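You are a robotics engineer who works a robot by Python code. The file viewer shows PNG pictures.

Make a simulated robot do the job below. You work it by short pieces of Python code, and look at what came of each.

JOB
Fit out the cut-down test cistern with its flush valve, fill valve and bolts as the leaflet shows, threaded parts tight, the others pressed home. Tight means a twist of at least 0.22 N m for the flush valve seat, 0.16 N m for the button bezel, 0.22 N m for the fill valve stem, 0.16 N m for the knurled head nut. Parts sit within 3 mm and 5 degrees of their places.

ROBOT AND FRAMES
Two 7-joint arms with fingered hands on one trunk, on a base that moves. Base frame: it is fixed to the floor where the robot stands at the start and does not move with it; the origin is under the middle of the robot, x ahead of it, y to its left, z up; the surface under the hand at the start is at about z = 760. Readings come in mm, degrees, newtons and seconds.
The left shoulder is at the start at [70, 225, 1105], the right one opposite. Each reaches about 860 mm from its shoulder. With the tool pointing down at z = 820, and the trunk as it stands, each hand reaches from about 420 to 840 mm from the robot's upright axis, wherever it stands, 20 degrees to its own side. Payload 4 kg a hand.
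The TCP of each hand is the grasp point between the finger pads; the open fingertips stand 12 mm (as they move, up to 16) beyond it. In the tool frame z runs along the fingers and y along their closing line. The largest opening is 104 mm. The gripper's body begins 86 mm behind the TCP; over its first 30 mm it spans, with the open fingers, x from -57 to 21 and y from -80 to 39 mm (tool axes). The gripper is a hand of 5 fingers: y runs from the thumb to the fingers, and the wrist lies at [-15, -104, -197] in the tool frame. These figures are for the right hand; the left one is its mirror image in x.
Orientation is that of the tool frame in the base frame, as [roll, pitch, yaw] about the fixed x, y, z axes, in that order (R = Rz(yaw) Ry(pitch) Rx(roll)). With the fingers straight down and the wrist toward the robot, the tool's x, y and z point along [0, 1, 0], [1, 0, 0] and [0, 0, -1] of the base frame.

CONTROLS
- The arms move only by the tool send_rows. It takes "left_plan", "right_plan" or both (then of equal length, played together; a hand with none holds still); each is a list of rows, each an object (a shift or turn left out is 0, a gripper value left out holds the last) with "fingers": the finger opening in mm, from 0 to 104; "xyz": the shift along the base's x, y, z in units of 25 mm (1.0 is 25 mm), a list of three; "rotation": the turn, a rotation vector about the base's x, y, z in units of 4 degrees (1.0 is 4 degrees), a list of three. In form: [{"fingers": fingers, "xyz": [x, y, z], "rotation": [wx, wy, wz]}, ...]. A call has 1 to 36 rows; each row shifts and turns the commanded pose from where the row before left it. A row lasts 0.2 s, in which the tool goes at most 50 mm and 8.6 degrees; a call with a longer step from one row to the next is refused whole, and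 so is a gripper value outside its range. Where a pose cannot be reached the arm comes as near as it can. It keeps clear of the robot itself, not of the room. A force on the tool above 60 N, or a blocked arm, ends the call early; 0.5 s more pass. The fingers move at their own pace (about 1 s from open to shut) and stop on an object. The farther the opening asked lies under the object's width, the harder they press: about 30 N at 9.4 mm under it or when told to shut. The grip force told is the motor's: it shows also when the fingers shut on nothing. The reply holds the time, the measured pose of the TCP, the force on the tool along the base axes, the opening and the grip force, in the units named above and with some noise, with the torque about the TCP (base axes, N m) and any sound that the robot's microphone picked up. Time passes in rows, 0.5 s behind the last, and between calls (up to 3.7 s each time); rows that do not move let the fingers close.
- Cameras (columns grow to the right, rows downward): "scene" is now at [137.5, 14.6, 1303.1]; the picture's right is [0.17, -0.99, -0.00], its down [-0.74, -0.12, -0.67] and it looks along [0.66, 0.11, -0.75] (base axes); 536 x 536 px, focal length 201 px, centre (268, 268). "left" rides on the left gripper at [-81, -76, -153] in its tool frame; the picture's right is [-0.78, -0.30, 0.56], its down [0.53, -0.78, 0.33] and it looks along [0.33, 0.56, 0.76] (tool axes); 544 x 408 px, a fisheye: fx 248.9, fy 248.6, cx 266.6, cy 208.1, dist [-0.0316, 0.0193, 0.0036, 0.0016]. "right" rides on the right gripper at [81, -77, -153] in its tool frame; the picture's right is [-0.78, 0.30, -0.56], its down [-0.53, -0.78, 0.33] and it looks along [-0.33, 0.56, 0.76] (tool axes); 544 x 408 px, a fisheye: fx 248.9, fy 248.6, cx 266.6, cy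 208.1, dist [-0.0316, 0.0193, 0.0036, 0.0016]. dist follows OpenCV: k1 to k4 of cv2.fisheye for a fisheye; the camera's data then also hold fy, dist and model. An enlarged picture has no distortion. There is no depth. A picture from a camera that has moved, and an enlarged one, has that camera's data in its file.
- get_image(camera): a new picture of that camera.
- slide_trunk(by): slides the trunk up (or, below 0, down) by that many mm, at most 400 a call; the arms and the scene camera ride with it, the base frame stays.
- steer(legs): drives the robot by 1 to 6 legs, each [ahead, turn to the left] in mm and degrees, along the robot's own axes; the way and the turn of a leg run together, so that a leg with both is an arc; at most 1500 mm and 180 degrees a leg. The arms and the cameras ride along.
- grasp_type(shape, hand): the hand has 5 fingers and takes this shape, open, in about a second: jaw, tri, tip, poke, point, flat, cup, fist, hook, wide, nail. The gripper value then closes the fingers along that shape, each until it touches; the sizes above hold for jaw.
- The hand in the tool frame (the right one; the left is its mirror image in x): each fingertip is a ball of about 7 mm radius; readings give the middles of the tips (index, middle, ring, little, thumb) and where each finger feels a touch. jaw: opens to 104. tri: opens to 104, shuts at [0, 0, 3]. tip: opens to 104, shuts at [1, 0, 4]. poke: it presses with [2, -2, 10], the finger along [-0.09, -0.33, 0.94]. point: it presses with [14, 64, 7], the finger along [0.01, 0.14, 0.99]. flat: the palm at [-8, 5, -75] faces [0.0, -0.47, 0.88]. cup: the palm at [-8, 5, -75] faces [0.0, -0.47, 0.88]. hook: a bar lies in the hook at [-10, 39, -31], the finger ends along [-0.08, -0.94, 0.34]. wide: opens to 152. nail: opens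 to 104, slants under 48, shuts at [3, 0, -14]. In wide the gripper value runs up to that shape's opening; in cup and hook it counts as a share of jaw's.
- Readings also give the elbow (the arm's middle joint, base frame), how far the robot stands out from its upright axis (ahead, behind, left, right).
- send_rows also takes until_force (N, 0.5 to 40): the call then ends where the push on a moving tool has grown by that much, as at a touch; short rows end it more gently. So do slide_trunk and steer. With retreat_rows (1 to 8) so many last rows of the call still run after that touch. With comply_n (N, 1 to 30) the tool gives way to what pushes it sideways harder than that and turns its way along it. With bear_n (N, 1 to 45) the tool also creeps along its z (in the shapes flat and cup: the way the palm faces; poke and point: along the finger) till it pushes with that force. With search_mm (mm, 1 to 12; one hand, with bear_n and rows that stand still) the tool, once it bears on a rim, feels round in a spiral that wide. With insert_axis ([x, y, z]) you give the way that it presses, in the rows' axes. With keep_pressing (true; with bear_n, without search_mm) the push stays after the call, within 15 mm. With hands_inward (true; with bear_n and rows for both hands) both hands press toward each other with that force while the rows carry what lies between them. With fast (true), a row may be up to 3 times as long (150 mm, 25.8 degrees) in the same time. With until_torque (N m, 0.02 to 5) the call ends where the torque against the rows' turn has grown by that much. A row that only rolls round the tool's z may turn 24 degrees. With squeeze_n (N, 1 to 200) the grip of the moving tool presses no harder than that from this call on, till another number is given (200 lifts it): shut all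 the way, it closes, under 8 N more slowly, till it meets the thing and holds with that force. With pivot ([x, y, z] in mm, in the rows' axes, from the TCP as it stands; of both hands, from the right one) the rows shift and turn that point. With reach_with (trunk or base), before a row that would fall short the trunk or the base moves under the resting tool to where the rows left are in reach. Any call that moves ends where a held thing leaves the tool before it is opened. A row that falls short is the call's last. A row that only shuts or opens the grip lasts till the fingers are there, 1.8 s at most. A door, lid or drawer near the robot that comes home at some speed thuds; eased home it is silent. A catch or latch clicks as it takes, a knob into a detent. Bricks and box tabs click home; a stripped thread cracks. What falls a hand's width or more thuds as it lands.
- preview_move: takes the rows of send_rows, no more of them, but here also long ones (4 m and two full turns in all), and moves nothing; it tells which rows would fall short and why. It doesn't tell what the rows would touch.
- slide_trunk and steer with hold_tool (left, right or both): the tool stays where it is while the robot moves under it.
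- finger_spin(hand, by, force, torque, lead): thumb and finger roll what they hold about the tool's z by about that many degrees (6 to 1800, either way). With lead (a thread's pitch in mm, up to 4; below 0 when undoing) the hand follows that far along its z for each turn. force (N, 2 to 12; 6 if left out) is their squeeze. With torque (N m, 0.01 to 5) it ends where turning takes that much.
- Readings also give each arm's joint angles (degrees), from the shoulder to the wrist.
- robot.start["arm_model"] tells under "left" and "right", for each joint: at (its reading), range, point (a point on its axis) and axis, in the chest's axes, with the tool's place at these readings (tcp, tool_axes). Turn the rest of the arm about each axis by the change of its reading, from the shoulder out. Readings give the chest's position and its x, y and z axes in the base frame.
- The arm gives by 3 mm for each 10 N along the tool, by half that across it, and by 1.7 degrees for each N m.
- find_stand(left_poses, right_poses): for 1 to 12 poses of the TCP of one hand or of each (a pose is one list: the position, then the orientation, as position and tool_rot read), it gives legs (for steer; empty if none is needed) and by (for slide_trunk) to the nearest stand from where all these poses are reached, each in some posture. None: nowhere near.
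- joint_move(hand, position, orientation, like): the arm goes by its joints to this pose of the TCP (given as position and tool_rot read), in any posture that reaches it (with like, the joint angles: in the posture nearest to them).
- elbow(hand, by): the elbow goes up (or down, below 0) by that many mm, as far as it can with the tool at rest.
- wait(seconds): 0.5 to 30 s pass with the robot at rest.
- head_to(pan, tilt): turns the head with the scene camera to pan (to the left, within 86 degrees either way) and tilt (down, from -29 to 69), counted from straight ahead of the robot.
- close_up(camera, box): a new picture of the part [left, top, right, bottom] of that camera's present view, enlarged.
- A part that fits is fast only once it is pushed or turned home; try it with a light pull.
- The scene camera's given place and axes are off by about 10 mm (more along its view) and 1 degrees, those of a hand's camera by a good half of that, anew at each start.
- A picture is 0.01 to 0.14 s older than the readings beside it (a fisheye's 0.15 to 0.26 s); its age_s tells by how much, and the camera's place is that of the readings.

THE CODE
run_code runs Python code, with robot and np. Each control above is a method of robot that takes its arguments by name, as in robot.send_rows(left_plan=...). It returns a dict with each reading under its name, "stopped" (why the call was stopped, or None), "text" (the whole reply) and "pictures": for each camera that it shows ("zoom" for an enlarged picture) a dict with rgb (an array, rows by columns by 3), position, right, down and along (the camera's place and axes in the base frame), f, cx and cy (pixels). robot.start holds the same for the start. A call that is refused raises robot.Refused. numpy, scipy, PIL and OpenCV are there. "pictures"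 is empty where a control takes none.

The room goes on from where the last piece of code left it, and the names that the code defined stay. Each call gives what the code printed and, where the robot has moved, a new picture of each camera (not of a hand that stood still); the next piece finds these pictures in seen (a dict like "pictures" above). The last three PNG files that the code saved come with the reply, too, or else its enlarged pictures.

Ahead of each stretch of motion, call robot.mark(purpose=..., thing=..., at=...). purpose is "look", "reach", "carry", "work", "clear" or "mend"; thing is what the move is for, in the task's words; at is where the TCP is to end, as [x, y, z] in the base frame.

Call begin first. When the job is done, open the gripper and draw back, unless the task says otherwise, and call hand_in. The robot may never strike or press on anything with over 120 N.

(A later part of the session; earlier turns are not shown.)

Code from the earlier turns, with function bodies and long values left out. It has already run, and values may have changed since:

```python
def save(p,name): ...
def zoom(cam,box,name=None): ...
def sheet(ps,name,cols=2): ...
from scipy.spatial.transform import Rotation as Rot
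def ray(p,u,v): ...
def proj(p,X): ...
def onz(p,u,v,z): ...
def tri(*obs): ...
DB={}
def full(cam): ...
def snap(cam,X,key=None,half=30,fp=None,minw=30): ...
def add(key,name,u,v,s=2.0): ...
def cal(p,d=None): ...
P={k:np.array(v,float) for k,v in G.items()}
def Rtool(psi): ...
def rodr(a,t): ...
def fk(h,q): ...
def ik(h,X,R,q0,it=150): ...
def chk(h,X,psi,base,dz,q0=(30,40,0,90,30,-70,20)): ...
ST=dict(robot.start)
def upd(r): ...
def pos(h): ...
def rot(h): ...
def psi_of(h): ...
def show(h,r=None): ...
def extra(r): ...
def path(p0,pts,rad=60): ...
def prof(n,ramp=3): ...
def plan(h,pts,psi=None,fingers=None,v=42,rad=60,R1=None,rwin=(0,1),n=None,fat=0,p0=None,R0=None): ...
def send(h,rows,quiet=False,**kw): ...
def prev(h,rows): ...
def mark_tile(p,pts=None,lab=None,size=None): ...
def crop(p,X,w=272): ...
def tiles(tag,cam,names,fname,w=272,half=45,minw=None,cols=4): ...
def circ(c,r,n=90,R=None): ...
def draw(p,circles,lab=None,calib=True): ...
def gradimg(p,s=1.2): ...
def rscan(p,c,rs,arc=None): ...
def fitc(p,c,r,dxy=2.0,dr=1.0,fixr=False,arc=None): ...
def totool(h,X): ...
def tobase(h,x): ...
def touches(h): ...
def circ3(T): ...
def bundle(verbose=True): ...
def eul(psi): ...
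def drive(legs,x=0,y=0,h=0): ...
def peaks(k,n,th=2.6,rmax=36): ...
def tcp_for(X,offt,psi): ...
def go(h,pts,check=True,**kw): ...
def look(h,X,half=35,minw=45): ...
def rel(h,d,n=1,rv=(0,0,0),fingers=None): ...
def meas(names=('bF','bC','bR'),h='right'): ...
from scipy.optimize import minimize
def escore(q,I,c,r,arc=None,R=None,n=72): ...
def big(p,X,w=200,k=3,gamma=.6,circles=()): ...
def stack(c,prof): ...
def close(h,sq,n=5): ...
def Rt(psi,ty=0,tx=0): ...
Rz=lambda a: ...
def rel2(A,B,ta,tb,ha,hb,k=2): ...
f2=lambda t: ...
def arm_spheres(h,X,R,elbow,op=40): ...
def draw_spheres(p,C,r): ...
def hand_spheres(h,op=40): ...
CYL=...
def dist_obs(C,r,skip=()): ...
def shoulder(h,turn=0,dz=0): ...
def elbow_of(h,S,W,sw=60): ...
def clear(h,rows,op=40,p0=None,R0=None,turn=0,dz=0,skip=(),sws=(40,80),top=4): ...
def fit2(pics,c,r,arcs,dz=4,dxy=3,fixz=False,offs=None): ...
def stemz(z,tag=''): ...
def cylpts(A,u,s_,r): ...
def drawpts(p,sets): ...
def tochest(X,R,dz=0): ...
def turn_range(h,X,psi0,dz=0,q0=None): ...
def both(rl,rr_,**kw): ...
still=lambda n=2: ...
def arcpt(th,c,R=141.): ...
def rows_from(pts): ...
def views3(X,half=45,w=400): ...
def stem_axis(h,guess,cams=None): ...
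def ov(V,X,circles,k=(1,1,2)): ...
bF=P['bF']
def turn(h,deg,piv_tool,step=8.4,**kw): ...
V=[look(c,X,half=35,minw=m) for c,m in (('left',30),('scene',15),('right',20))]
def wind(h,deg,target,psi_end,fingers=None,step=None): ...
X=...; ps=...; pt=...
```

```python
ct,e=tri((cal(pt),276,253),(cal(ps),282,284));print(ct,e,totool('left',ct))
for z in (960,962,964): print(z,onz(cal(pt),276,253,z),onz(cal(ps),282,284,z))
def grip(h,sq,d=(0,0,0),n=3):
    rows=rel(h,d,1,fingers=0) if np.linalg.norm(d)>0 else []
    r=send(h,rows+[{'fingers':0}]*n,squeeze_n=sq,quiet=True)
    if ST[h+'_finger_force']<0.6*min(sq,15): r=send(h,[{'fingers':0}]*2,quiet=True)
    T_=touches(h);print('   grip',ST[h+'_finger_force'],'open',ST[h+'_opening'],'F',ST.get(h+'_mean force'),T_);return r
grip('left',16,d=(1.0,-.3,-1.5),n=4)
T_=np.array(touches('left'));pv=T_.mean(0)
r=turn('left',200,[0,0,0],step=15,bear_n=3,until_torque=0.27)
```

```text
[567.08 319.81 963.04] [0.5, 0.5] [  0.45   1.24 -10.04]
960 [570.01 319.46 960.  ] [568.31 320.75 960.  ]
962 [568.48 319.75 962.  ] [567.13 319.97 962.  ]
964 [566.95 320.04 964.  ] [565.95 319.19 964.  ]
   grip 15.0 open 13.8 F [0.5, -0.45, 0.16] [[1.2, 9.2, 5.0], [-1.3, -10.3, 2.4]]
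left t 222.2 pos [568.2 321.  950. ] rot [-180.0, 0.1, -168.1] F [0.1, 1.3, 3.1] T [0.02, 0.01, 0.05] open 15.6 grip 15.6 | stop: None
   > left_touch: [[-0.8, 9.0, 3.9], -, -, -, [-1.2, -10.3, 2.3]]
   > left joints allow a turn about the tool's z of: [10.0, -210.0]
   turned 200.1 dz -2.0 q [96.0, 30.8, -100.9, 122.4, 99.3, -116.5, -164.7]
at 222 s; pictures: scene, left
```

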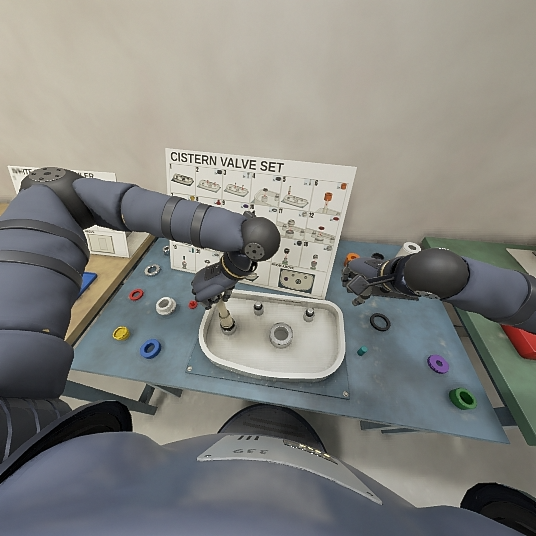

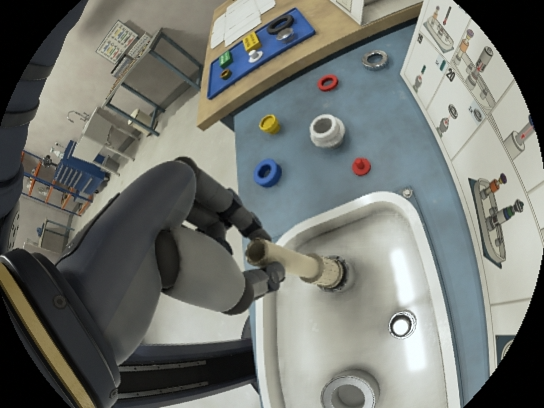

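```python
def zscan(cam,xy,r,zs,arc,half=35,minw=20):
    X=np.array([xy[0],xy[1],np.mean(zs)]);pp=look(cam,X,half=half,minw=minw);q=cal(pp);I=gradimg(pp)
    sc=np.array([escore(q,I,np.array([xy[0],xy[1],z]),r,arc) for z in zs])
    pk=[(round(float(zs[i]),1),round(float(sc[i]),1)) for i in range(1,len(zs)-1) if sc[i]>sc[i-1] and sc[i]>=sc[i+1] and sc[i]>3]
    return pk,pp
def gapF():
    pk,pp=zscan('right',bF,18,np.arange(812,830,.2),(215,315));print('flange edges',pk);return pp
pa=gapF()
def restroke(h,back,fwd,op,sq,tq,step=15,bear=3,d=(0,0,0)):
    r=send(h,rel(h,[0,0,1.2],1,fingers=op)+[{'fingers':op}]+rel(h,[0,0,0],int(np.ceil(back/22)),rv=(0,0,back)),quiet=True)
    if r['stopped']: show(h);return r
    grip(h,sq,d=d,n=4)
    return turn(h,fwd,[0,0,0],step=step,bear_n=bear,until_torque=tq)
r=restroke('left',200,200,34,16,0.27,step=12)
pb=gapF()
sheet([big(x,X0,180,2,gamma=.7) for x,X0 in ((pa,[567,320,820]),(pb,[567,320,820]))],'a.png',2)
```

```text
flange edges [(818.4, 3.0), (822.4, 10.4), (828.0, 8.2)]
   grip 9.7 open 14.0 F [-0.16, -0.66, 0.15] [[-0.3, 7.6, 4.0], [1.8, -12.4, 3.2]]
left t 230.8 pos [569.2 320.8 946.9] rot [179.8, -0.1, -167.8] F [1.7, 1.2, 1.0] T [0.07, -0.01, 0.03] open 13.9 grip 16.3 | stop: None
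   > left_touch: [[-4.4, 8.3, 4.2], -, -, -, [4.2, -9.7, 2.1]]
   > left joints allow a turn about the tool's z of: [10.0, -210.0]
   turned 199.9 dz -2.8 q [95.4, 30.7, -101.2, 121.9, 98.9, -116.5, -164.7]
flange edges [(821.4, 10.1), (827.0, 8.1)]
at 231 s; pictures: scene, a.png
```

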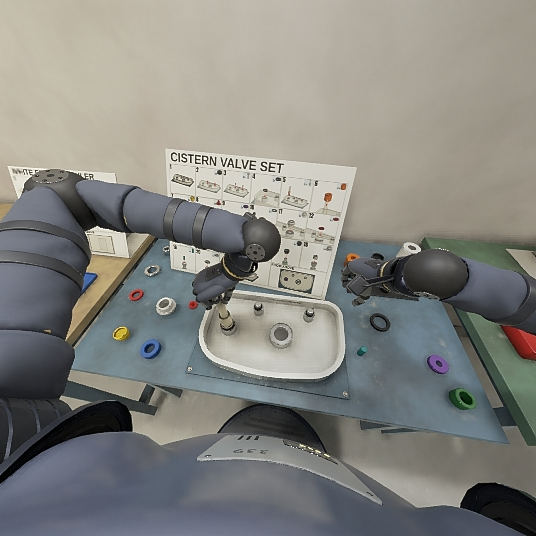

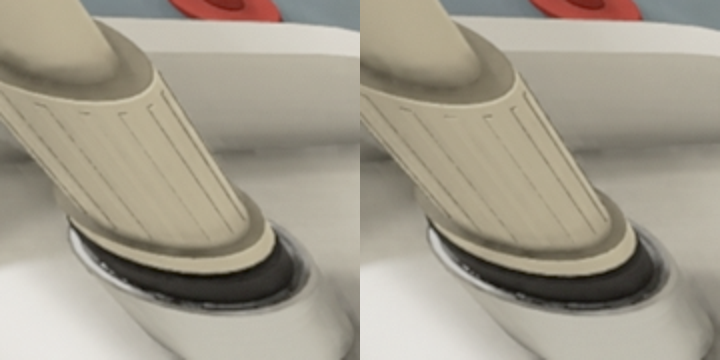

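```python
def restroke(h,back,fwd,op,sq,tq,step=15,bear=2,d=(0,0,0),up=1.5,piv=(0,0,0)):
    r=send(h,rel(h,[0,0,up],1,fingers=op)+[{'fingers':op}]+rel(h,[0,0,0],int(np.ceil(back/22)),rv=(0,0,back)),quiet=True)
    if r['stopped']: show(h);return r
    grip(h,sq,d=d,n=5)
    return turn(h,fwd,list(piv),step=step,bear_n=bear,until_torque=tq)
for k in range(2):
    r=restroke('left',200,200,30,18,0.27,step=12,up=2.5);pb=gapF()
    if r['stopped']: break
sheet([big(pb,[567,320,820],180,2,gamma=.7)],'a.png',1)
```

```text
grip 18.2 open 13.0 F [0.7, -0.54, 0.09] [[-0.2, 9.8, 4.2], [0.1, -8.6, 3.9]]
left t 239.8 pos [567.1 320.4 946.9] rot [-179.9, 0.0, -167.9] F [0.9, 0.1, 2.4] T [0.04, 0.0, 0.06] open 12.5 grip 17.9 | stop: None
   > left_touch: [[-1.3, 9.3, 3.6], -, -, -, [-0.8, -10.6, 3.4]]
   > left joints allow a turn about the tool's z of: [10.0, -210.0]
   turned 200.3 dz -1.5 q [95.1, 30.9, -101.0, 122.2, 98.5, -116.4, -164.7]
flange edges [(820.8, 10.3), (826.4, 8.3)]
   grip 18.4 open 15.0 F [0.3, -0.73, 0.24] [[-0.3, 9.1, 3.8], [-1.1, -11.3, 2.1]]
left t 248.6 pos [568.9 322.8 947.1] rot [179.8, -0.1, -167.6] F [-0.6, 0.9, 1.5] T [0.0, 0.03, 0.05] open 15.0 grip 17.8 | stop: None
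   > left_touch: [[-0.4, 9.0, 4.1], -, -, -, [-0.7, -10.1, 2.2]]
   > left joints allow a turn about the tool's z of: [10.0, -210.0]
   turned 199.8 dz -1.4 q [94.8, 30.7, -101.2, 121.9, 98.4, -116.4, -164.5]
flange edges [(819.8, 9.6), (825.4, 7.9)]
at 249 s; pictures: scene, a.png
```

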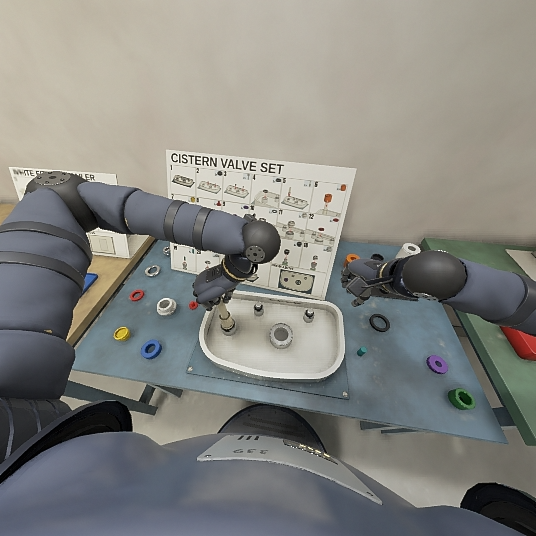

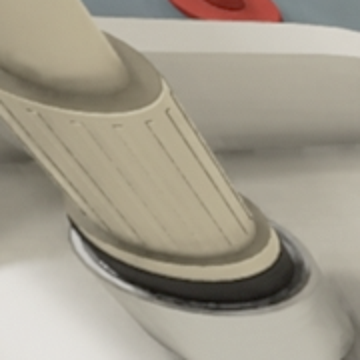

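```python
for k in range(3):
    r=restroke('left',200,200,30,20,0.25,step=10,up=1.8);pb=gapF()
    if r['stopped'] or abs(ST['left_torque'][2])>0.13: break
sheet([big(pb,[567,320,820],180,2,gamma=.7)],'a.png',1)
```

```text
grip 19.3 open 12.7 F [0.67, 0.09, 0.23] [[-2.0, 9.6, 4.1], [1.0, -9.8, 3.7]]
left t 258.4 pos [572.5 322.8 943. ] rot [179.8, 0.5, -167.6] F [12.5, 6.0, -0.9] T [0.04, 0.01, 0.0] open 10.1 grip 20.4 | stop: None
   > left_touch: [[-1.2, 4.7, 2.5], -, -, -, [-3.6, -4.7, -0.6]]
   > left joints allow a turn about the tool's z of: [10.0, -210.0]
   turned 200.3 dz -4.3 q [94.1, 31.0, -101.2, 121.6, 96.9, -116.6, -164.8]
flange edges [(813.4, 3.1), (819.8, 9.8), (825.2, 8.1)]
   grip 19.8 open 14.6 F [1.03, -0.2, 0.02] [[-2.0, 10.6, 4.6], [-0.2, -8.8, 2.0]]
left t 268.4 pos [565.4 327.7 944.1] rot [179.4, -0.5, -167.6] F [-2.2, 15.9, 2.0] T [-0.08, 0.08, 0.07] open 5.6 grip 20.1 | stop: None
   > left_touch: [[-2.6, 4.6, 0.6], -, -, -, [-6.3, 4.2, -9.3]]
   > left joints allow a turn about the tool's z of: [10.0, -210.0]
   turned 200.2 dz -1.7 q [93.5, 31.4, -101.4, 122.2, 97.3, -116.7, -164.7]
flange edges [(817.0, 9.5), (822.6, 7.7), (827.6, 5.8)]
   grip 19.7 open 12.0 F [0.86, -0.45, 0.23] [[0.0, 11.1, 3.9], [0.4, -8.4, 3.1]]
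left t 278.0 pos [564.7 329.  943.4] rot [179.5, -0.4, -167.3] F [-2.7, 14.5, 3.7] T [-0.08, 0.02, 0.08] open 3.5 grip 19.6 | stop: None
   > left_touch: [[-3.0, 4.1, 0.1], -, -, -, [-6.6, 4.0, -9.6]]
   > left joints allow a turn about the tool's z of: [10.0, -210.0]
   turned 199.5 dz -1.7 q [93.4, 31.5, -101.3, 122.2, 97.4, -116.8, -164.4]
flange edges [(817.4, 9.5), (823.0, 7.7), (828.0, 5.8)]
at 278 s; pictures: scene, left, a.png
```

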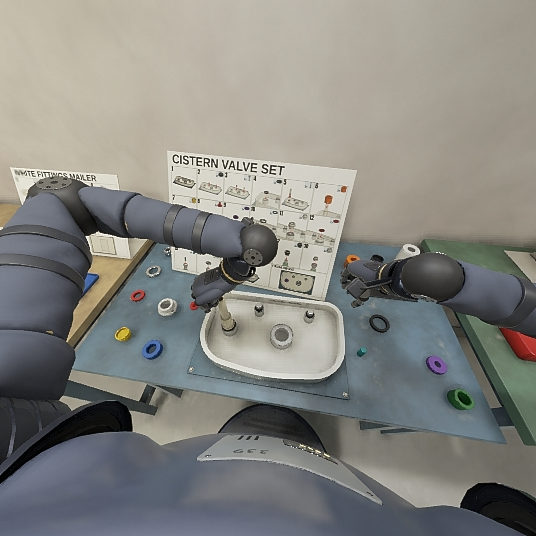

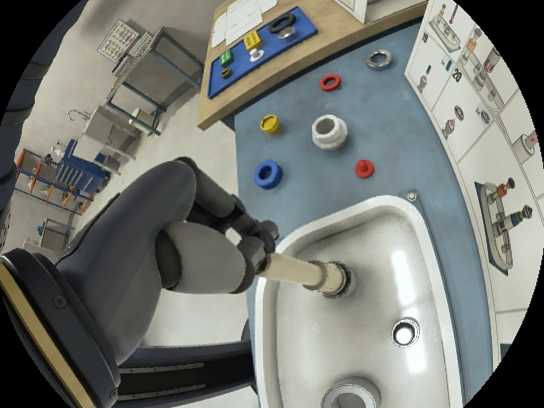

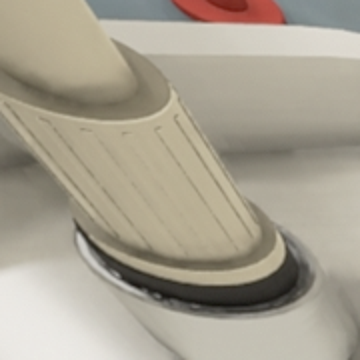

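```python
r=send('left',[{'fingers':44}]+still(2))
pb=gapF()
X=np.array([567.1,320.2,958]);pt=look('left',X,half=25);ps=look('scene',X,half=25,minw=15)
cs=[(X,10),(X,7)]
Vs=look('scene',[567,320,822],half=35,minw=15)
sheet([draw(pt,cs),draw(ps,cs),big(pb,[567,320,820],272,2,gamma=.7),big(Vs,[567,320,820],536,1,gamma=.7,circles=[(np.array([567.1,320.2,809]),23),(np.array([567.1,320.2,818]),18)])],'a.png',2)
```

```text
left t 281.6 pos [568.3 346.5 949. ] rot [178.7, -1.3, -166.7] F [11.6, 37.0, 14.5] T [-0.53, -0.06, 0.39] open 33.9 grip 0.1 | stop: None
   > left_mean force: [7.5, 29.07, 13.57]
   > left_touch: [-, -, -, -, [-0.4, -19.1, -7.1]]
   > right_mean force: [0.24, -0.18, -0.08]
   > left joints allow a turn about the tool's z of: [10.0, -210.0]
flange edges [(818.0, 8.0), (823.6, 5.8), (827.8, 5.0), (828.6, 4.9)]
at 289 s; pictures: scene, left, a.png
```

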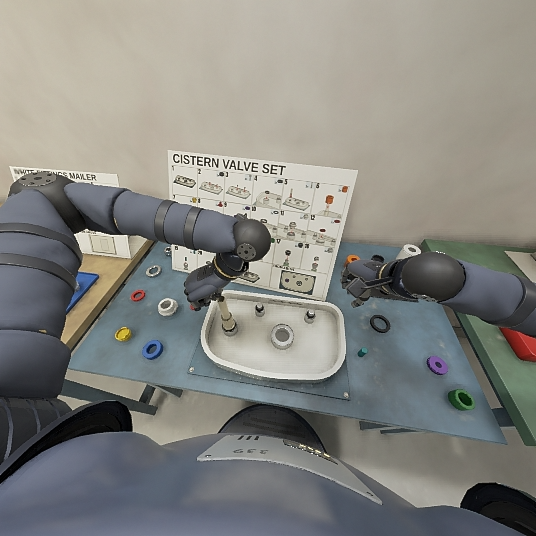

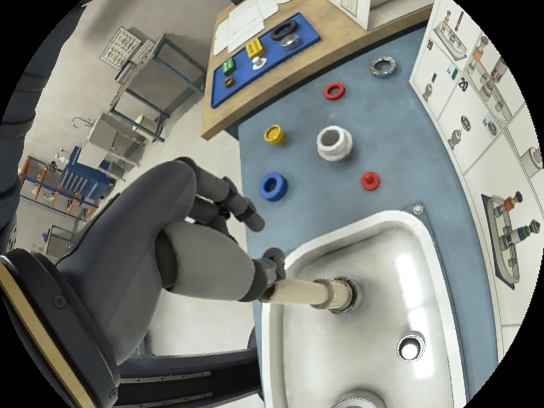

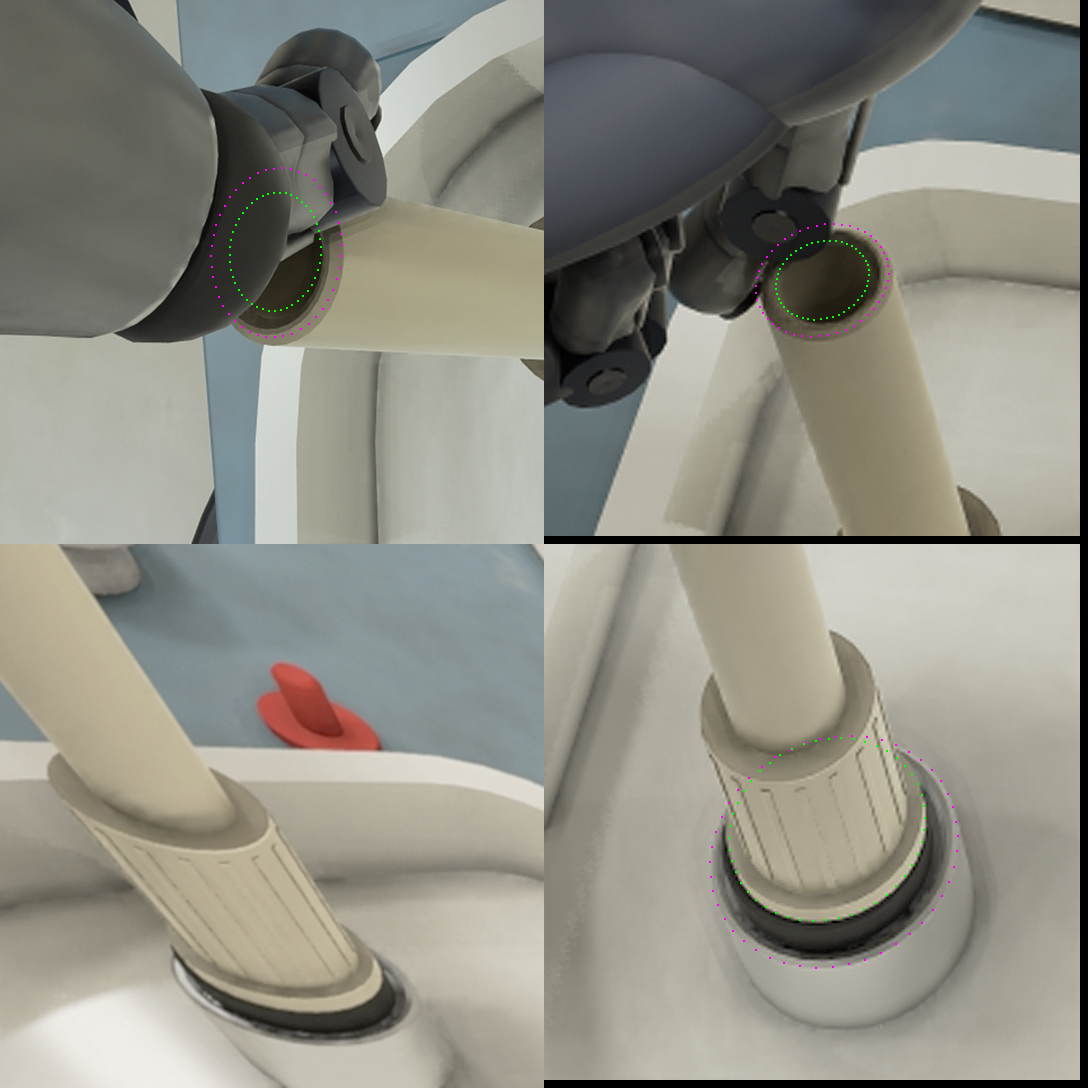

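```python
robot.mark(purpose='mend',thing='free the thumb from the fill valve stem',at=[568,358,990])
r=send('left',rel('left',[1,36,9],2)+rel('left',[0,3,40],2)+still(2));print(ST['robot x, y, heading'],ST['chest position'],ST['chest axes'][0]);show('right')
pb=gapF()
X=np.array([567.1,320.2,958]);pt=look('left',X,half=25);ps=look('scene',X,half=25,minw=15)
for cam,pp in (('left',pt),('scene',ps)): c,r_,sc=fitc(pp,X,7,dxy=3,dr=.3);print(cam,c-X,r_)
for cam in ('scene','right','left'):
    pp=look(cam,P['bC'],half=40,minw=15);c,r_,sc=fitc(pp,P['bC'],20.75,dxy=3,dr=.3);print(cam,'bC',c-P['bC'],r_)
sheet([draw(pt,cs),draw(ps,cs)],'a.png',2)
```

```text
left t 291.6 pos [568.4 360.8 990.8] rot [179.9, 0.0, -167.5] F [-0.1, 0.0, 0.5] T [-0.03, 0.0, 0.01] open 45.7 grip 0.1 | stop: None
   > left_mean force: [-0.48, 0.3, -0.09]
   > right_mean force: [0.06, -0.17, 0.34]
   > left joints allow a turn about the tool's z of: [0.0, -210.0]
[199.0, 147.6, -0.9] [197.4, 149.9, 1178.3] [0.9999, -0.0154, 0.0002]
right t 291.6 pos [639.   -1.5 943.7] rot [-179.9, 0.5, 110.1] F [0.2, -0.5, 0.2] T [0.03, -0.01, -0.01] open 40.6 grip 0.0 | stop: None
flange edges [(817.8, 9.9), (823.4, 6.6), (828.4, 5.1)]
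left [ 0.32 -0.09  0.  ] 7.008703871390191
scene [-0.55 -0.3   0.  ] 6.9372786576776955
scene bC [-0.1   0.17  0.  ] 20.908786553577052
right bC [-0.51 -0.32  0.  ] 20.916504706347556
left bC [ 0.47 -1.15  0.  ] 21.10424581366513
at 292 s; pictures: scene, right, left, a.png
```

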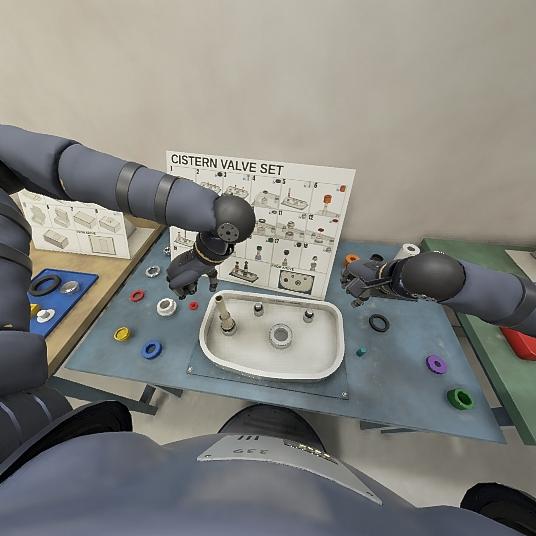

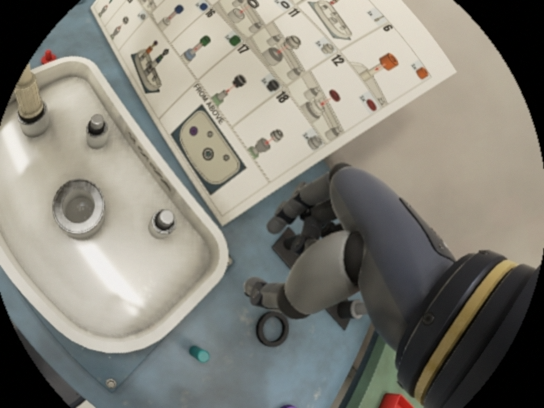

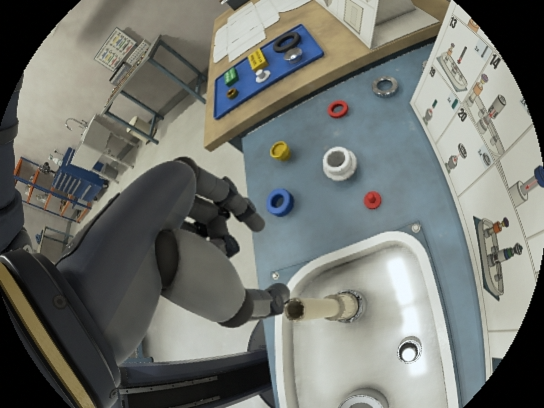

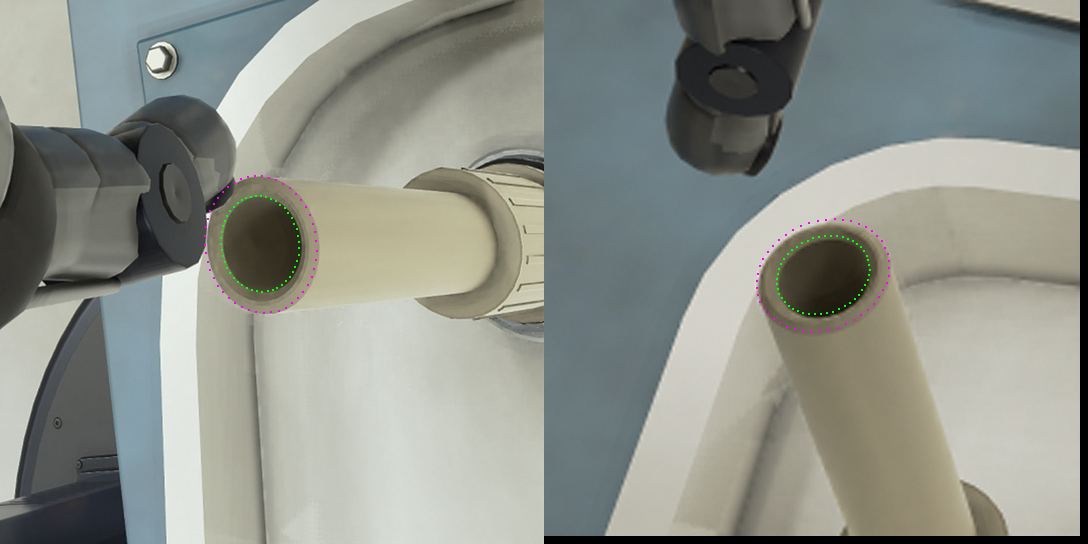

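```python
robot.mark(purpose='reach',thing='fill valve stem',at=[567,320,947])
upd(robot.grasp_type(shape='tri',hand='left'))
a0=psi_of('left');a0=a0-360 if a0>0 else a0
rows=rel('left',[0,0,0],9,rv=(0,0,-66-a0),fingers=40)
R1=Rtool(-66);T=tcp_for([567.1,320.2,0],[0,1.2,0],-66);T[2]=946.5
rows+=plan('left',[T+[0,0,36],T],R0=R1,R1=R1,rad=22,v=22)+still(1)
print(robot.preview_move(left_plan=rows)['text'][:60])
r=send('left',rows)
pt=look('left',X,half=25);c,r_,sc=fitc(pt,X,7,dxy=3,dr=.3);print(totool('left',c),r_)
sheet([draw(pt,[(c,r_)])],'a.png',1)
```

```text
every row is in reach
left fingertips at the last pose, as n
left t 297.1 pos [566.6 323.1 948.2] rot [-180.0, -0.1, 24.0] F [-0.2, -0.4, 0.3] T [0.0, 0.01, 0.0] open 40.0 grip 0.1 | stop: None
   > left joints allow a turn about the tool's z of: [200.0, -20.0]
[ 2.27  7.55 -9.8 ] 7.027365490741138
at 297 s; pictures: scene, left, a.png
```

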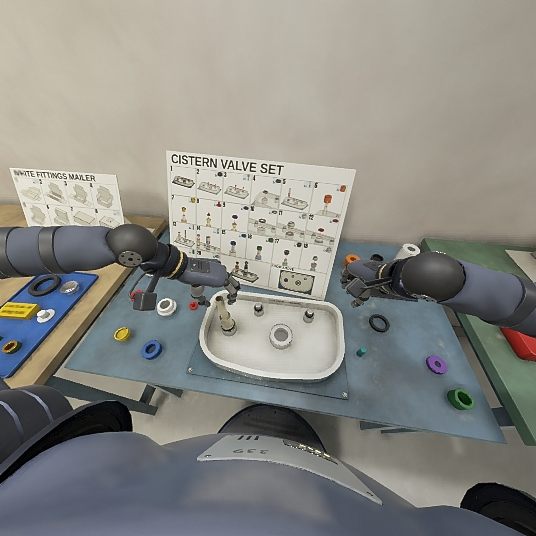

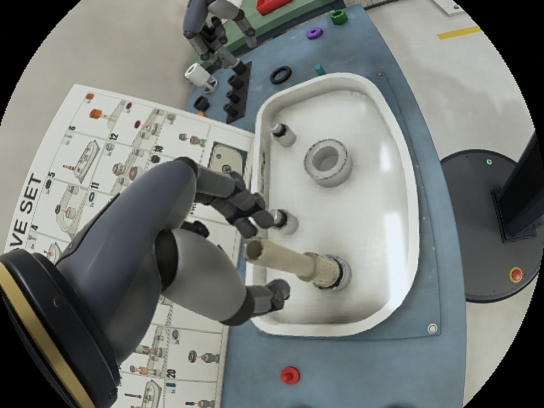

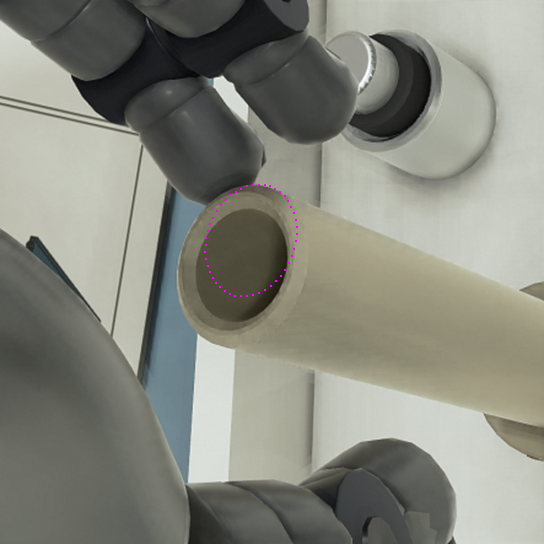

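```python
def fitm(p,c,prof_,dxy=3,arc=None,step=.6):
    "several concentric level circles (dz,r[,arc]) moved together in x,y"
    q=cal(p);I=gradimg(p);c=np.array(c,float)
    sc=lambda x:-sum(escore(q,I,np.array([x[0],x[1],c[2]+e[0]]),e[1],e[2] if len(e)>2 else arc,n=60) for e in prof_)
    gr=sorted(((sc(x),x) for x in ((c[0]+i,c[1]+j) for i in np.arange(-dxy,dxy+.01,step) for j in np.arange(-dxy,dxy+.01,step))),key=lambda t:t[0])
    b=min((minimize(sc,x,method='Nelder-Mead',options=dict(initial_simplex=np.array(x)+np.vstack([np.zeros(2),.3*np.eye(2)]),xatol=.02,fatol=1e-3)) for _,x in gr[:3]),key=lambda s_:s_.fun)
    return np.array([b.x[0],b.x[1],c[2]]),-b.fun/len(prof_)
c,sc=fitm(pt,X,[(0,7),(-.7,10)],dxy=4);print(totool('left',c),sc,totool('left',onz(cal(pt),242,265,958)))
d=c-tobase('left',[0,1.2,0]);d[2]=-1;print(d)
r=send('left',rel('left',d,1),quiet=True)
grip('left',24,n=5);print(circ3(touches('left')),ST['left_torque'],ST['left_contact_force'])
```

```text
[ 3.02  8.19 -9.79] 2.7774632250828866 [ 4.48  5.19 -9.79]
[ 5.59 -5.16 -1.  ]
   grip 24.1 open 5.9 F [0.25, 1.23, 0.14] [[-7.9, 5.1, 4.0], [6.0, -1.0, 0.2], [-0.8, -13.0, 2.3]]
(array([-3.42, -3.59]), np.float64(9.772165848492888)) [-0.06, -0.01, 0.11] [1.5, 4.9, 0.4]
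at 301 s; pictures: scene, left
```

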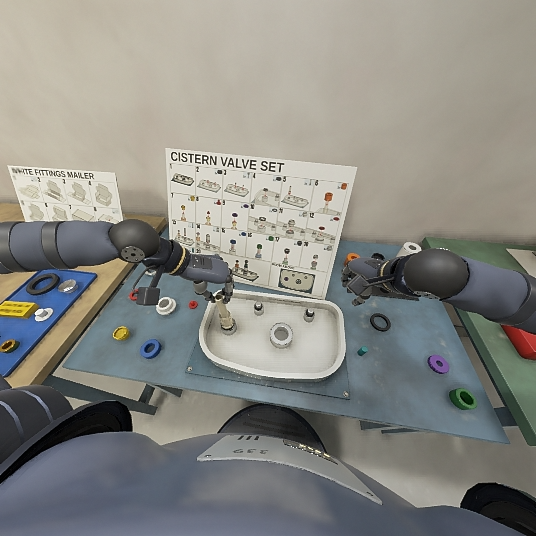

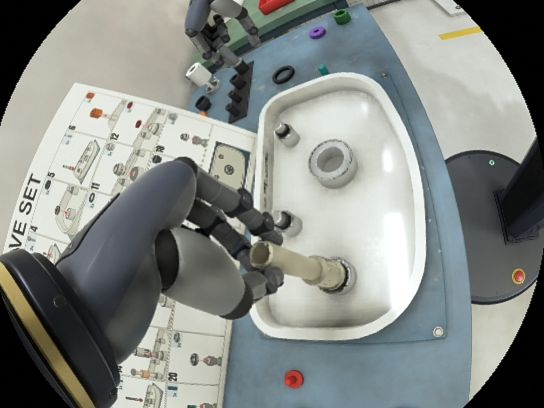

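```python
robot.mark(purpose='mend',thing='centre the grip on the fill valve stem',at=[567,321,946])
d=rot('left')@np.array([-3.4,-4.6,0])+[.2,.7,0];print(d)
r=send('left',[{'fingers':30}]+rel('left',d,2)+still(3))
pt=look('left',X,half=25);c,sc=fitm(pt,X,[(0,7),(-.7,10)],dxy=4);print(totool('left',c),sc)
sheet([draw(pt,[(c,7),(c-[0,0,.7],10)])],'a.png',1)
```

```text
[-4.79  3.49  0.  ]
left t 303.5 pos [566.2 319.4 945.7] rot [-180.0, 0.0, 24.0] F [-0.5, 0.0, -0.4] T [0.04, 0.0, -0.04] open 32.4 grip 0.1 | stop: None
   > left_mean force: [0.17, 0.11, -0.14]
   > right_mean force: [-0.3, -0.06, 0.04]
   > left joints allow a turn about the tool's z of: [200.0, -20.0]
[  2.83  -0.7  -12.3 ] 4.88667687335973
at 304 s; pictures: scene, left, a.png
```

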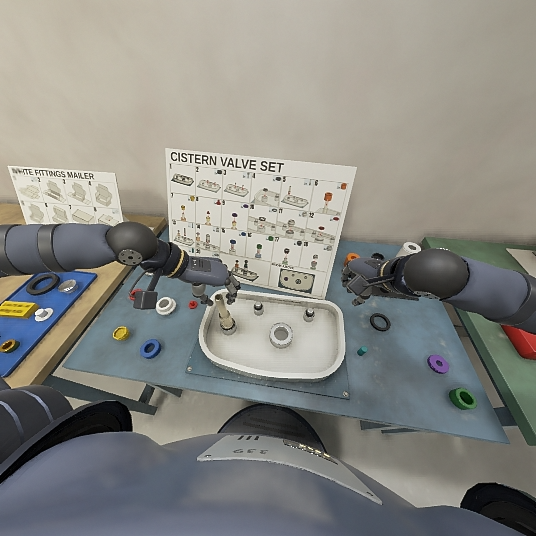

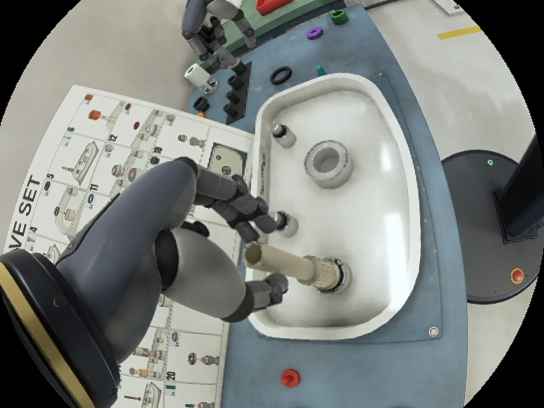

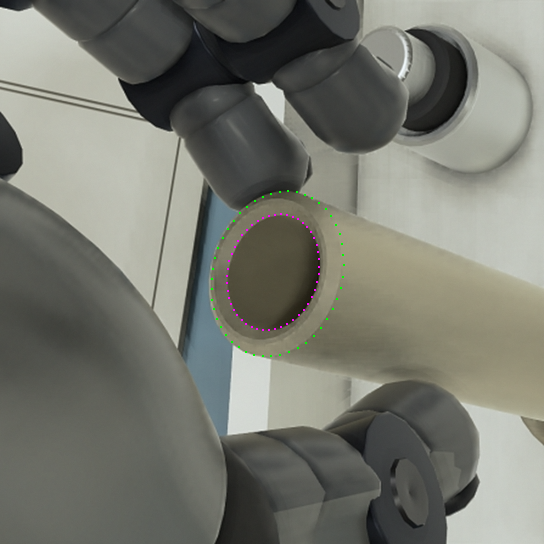

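```python
d=rot('left')@np.array([1.3,-1.0,0])
grip('left',24,d=d,n=5);print(circ3(touches('left')),ST['left_torque'],ST['left_contact_force'],ST['left_fingertips'])
pt=look('left',X,half=25);c,sc=fitm(pt,X,[(0,7),(-.7,10)],dxy=4);print(totool('left',c),sc,pos('left'));DB['t12_left_stem']=pt
```

```text
grip 17.3 open 12.7 F [-0.49, -0.43, 0.05] [[-5.0, 7.8, 4.0], [7.6, 9.1, 4.4], [0.4, -9.2, 2.0]]
(array([2.1, 0.7]), np.float64(10.042508259998394)) [0.0, 0.03, 0.01] [-1.3, -0.4, 0.0] [[-9.2, 11.4, 4.4], [8.3, 13.7, 4.1], [25.4, -7.2, -61.2], [36.5, -6.9, -65.7], [-0.2, -13.6, 2.2]]
[  1.71   1.16 -13.  ] 4.910358386717338 [567.4 319.8 945. ]
at 305 s; pictures: scene, left, 773_zoom.png
```

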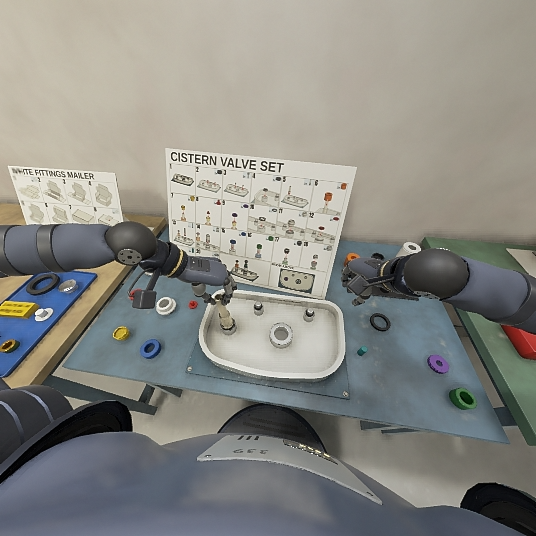

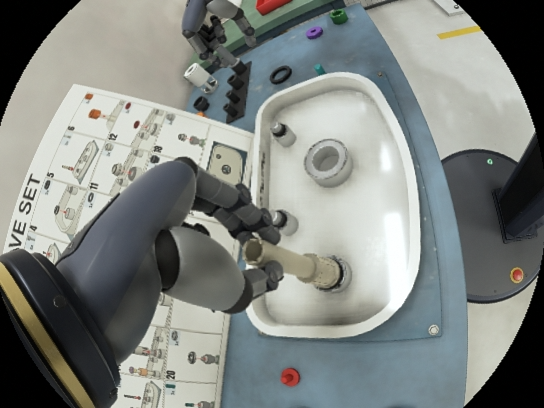

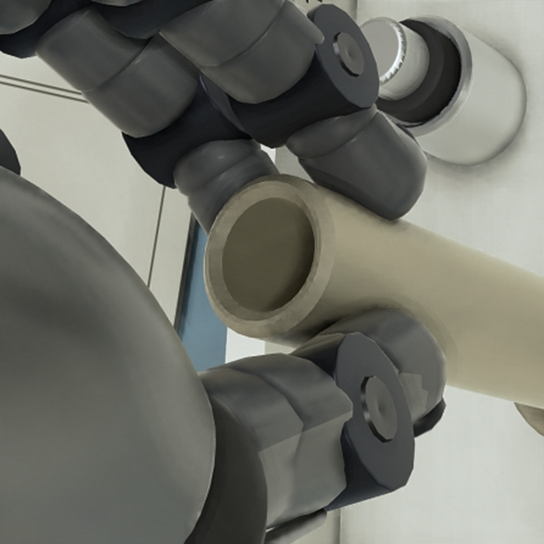

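```python
robot.mark(purpose='work',thing='tighten the fill valve stem',at=[567.4,320,945])
r=turn('left',45,[1.9,.9,0],step=5,until_torque=0.28)
print(circ3(touches('left')),ST['left_fingertips']);pb=gapF()
```

```text
left t 307.9 pos [570.5 321.6 944.5] rot [179.5, -0.6, -15.0] F [1.4, -2.0, -0.5] T [-0.1, -0.09, 0.3] open 11.3 grip 24.5 | stop: stopped in row 9 (left hand): the torque grew by the amount asked; the commanded pose is now the measured one
   > left_touch: [[-6.4, 9.6, 4.5], [5.0, 7.6, 8.8], -, -, [-3.5, -7.4, 1.2]]
   > left joints allow a turn about the tool's z of: [160.0, -60.0]
   > stopped in row 9 (left hand): the torque grew by the amount asked; the commanded pose is now the measured one
   turned 39.0 dz -0.5 q [105.4, 65.2, -113.9, 122.4, 123.0, -55.6, -61.9]
(array([-1.93,  1.62]), np.float64(9.152472647342345)) [[-8.2, 13.3, 4.5], [9.3, 10.3, 2.5], [25.0, -4.1, -65.1], [37.5, -4.6, -70.2], [-5.1, -11.8, 1.7]]
flange edges [(816.6, 8.9), (822.4, 5.5), (827.2, 4.4)]
at 308 s; pictures: scene, left, 778_zoom.png
```

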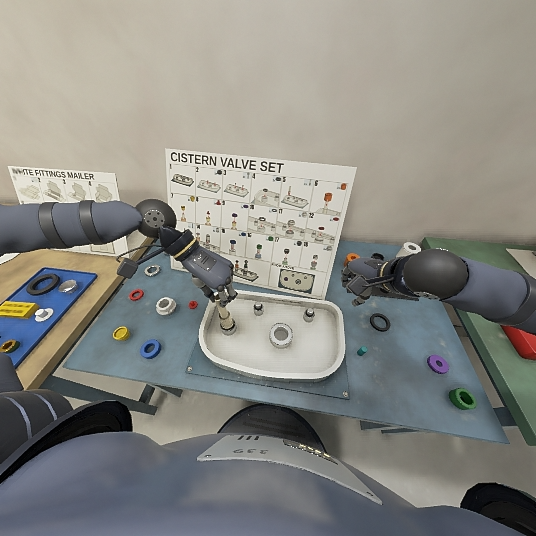

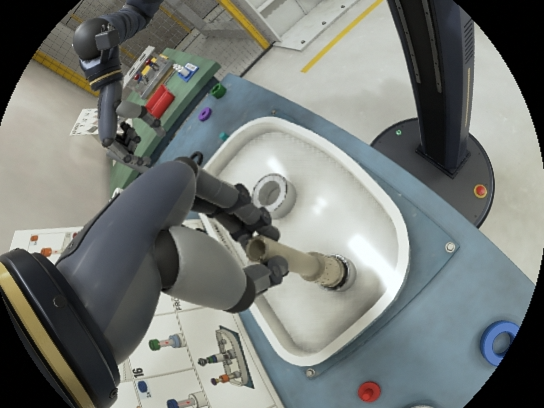

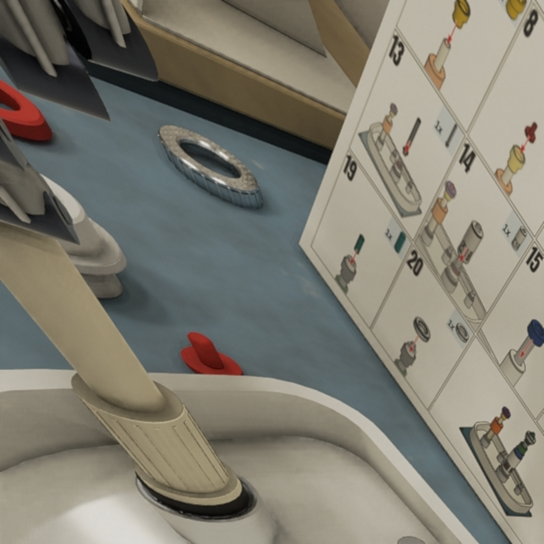

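```python
for k in range(2):
    r=upd(robot.wait(seconds=0.5));print(ST['left_torque'],ST['left_mean force']);
print([k for k in r.keys() if k not in robot.start])
```

```text
[-0.08, -0.1, 0.3] [1.87, -2.02, 0.16]
[-0.13, -0.07, 0.27] [2.28, -1.82, -0.06]
['left_mean force', 'left_touch', 'right_mean force']
at 309 s; pictures: scene
```

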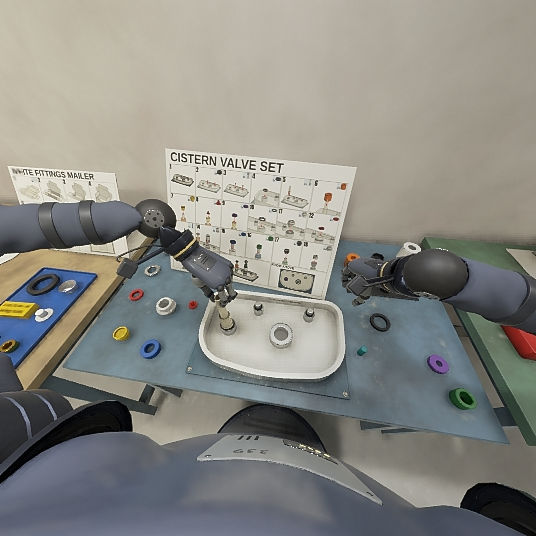

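```python
for n in ('stem','stemlow'): CYL.pop(n)
CYL['stem']=(567.1,320.2,10.5,958);CYL['stemlow']=(567.1,320.2,19,868)
robot.mark(purpose='clear',thing='fill valve stem',at=[567,320,1000])
r=send('left',[{'fingers':40}]+rel('left',[-1,-.5,20],1)+rel('left',[0,0,30],1),quiet=True);show('left')
robot.mark(purpose='reach',thing='orange float',at=[906,-86,796])
upd(robot.grasp_type(shape='tri',hand='right'))
FL=np.array([906.8,-85.6,804.]);T=tcp_for(FL,[0,.5,0],22)
rl=plan('left',[(550,420,1000),(503,630,900),(503,640,860)],psi=0,fingers=50,rad=[60,30],rwin=(0.05,.95),v=30)
rr_=plan('right',[(760,-85,900),T+[-10,-8,62],T+[0,0,28]],psi=22,fingers=64,rad=[80,25],v=26)
clear('left',rl,op=50);clear('right',rr_+rel('right',[0,0,-36],2),op=64,skip=('orange',));print(len(rl),len(rr_))
```

```text
left t 310.8 pos [567.8 321.1 996.2] rot [179.8, -0.5, -15.4] F [-0.5, -0.3, -0.1] T [-0.03, 0.01, 0.01] open 41.1 grip 0.1 | stop: None
clearance (mm,row,sphere): [('stem', (28, 2, 26)), ('yellow', (63, 18, 22)), ('white', (88, 18, 23)), ('stemlow', (118, 1, 23))] reach 301..342
clearance (mm,row,sphere): [('leaflet', (41, 17, 0)), ('sl1', (49, 17, 21)), ('sl2', (51, 17, 21)), ('cup', (59, 17, 17))] reach 286..584
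19 16
at 312 s; pictures: scene, right, left
```

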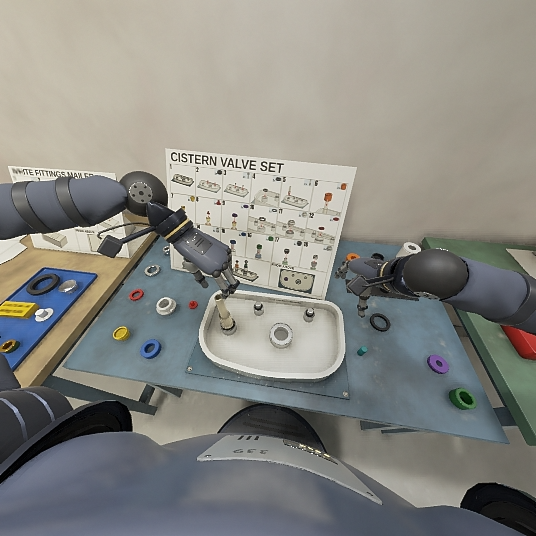

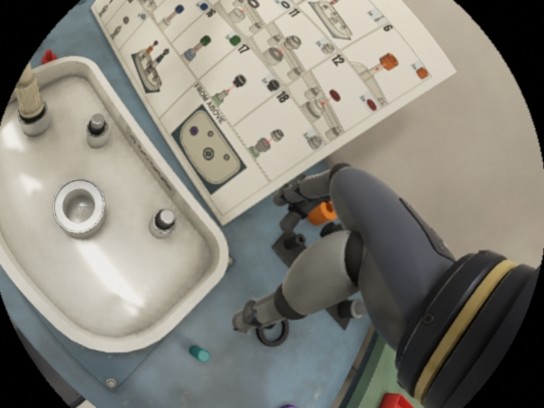

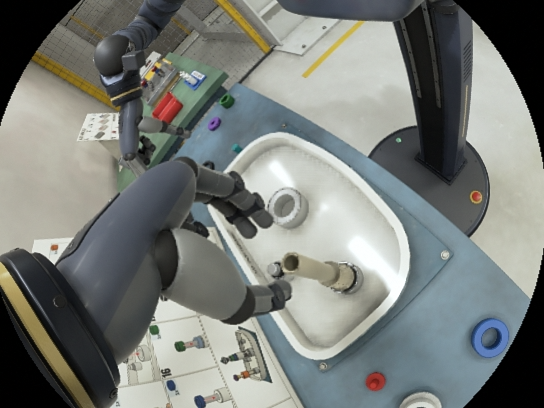

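```python
r=both(rl+still(2),rr_);print(ST['left_joint angles'],ST['left_elbow'],ST['right_joint angles'])
p=look('right',FL,half=40);c,sc=fitm(p,FL,[(0,11.8),(-1,26),(0,24.8)],dxy=3);print(c-FL,sc,totool('right',c))
pl=look('left',P['yellow'],half=30);cy,sc=fitm(pl,P['yellow'],[(0,15.5),(-.7,18)],dxy=3);print(cy-P['yellow'],sc,totool('left',cy))
sheet([draw(p,[(c,11.8),(c-[0,0,1],26)]),draw(pl,[(cy,15.5),(cy-[0,0,.7],18),(cy-[0,0,14],18),(cy-[0,0,25.5],14)])],'a.png',2)
```

```text
left t 316.1 pos [504.1 641.3 857.9] rot [180.0, -0.1, 90.1] F [-0.2, -0.4, -0.1] T [-0.01, 0.01, -0.01] open 47.6 grip 0.1 | stop: None
right t 316.1 pos [906.4 -87.2 830.9] rot [-179.9, 0.0, 112.0] F [-0.3, 0.4, -0.3] T [0.02, 0.02, 0.01] open 64.0 grip 0.0 | stop: None
   > left_mean force: [0.12, 0.2, 0.22]
   > right_mean force: [0.3, -0.42, -0.42]
   > left joints allow a turn about the tool's z of: [190.0, -130.0]
   > right joints allow a turn about the tool's z of: [100.0, -40.0]
[110.3, 129.8, -122.3, 125.4, 68.9, -47.4, 1.5] [90.7, 639.9, 1092.3] [69.9, 34.3, -78.4, 60.4, 73.3, -45.0, 3.7]
[ 0.98 -0.4   0.  ] 4.129316252568418 [ 0.6   1.78 26.9 ]
[2.71 1.41 0.  ] 4.301051503451079 [ 0.7   1.33 71.47]
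at 316 s; pictures: scene, right, left, a.png
```

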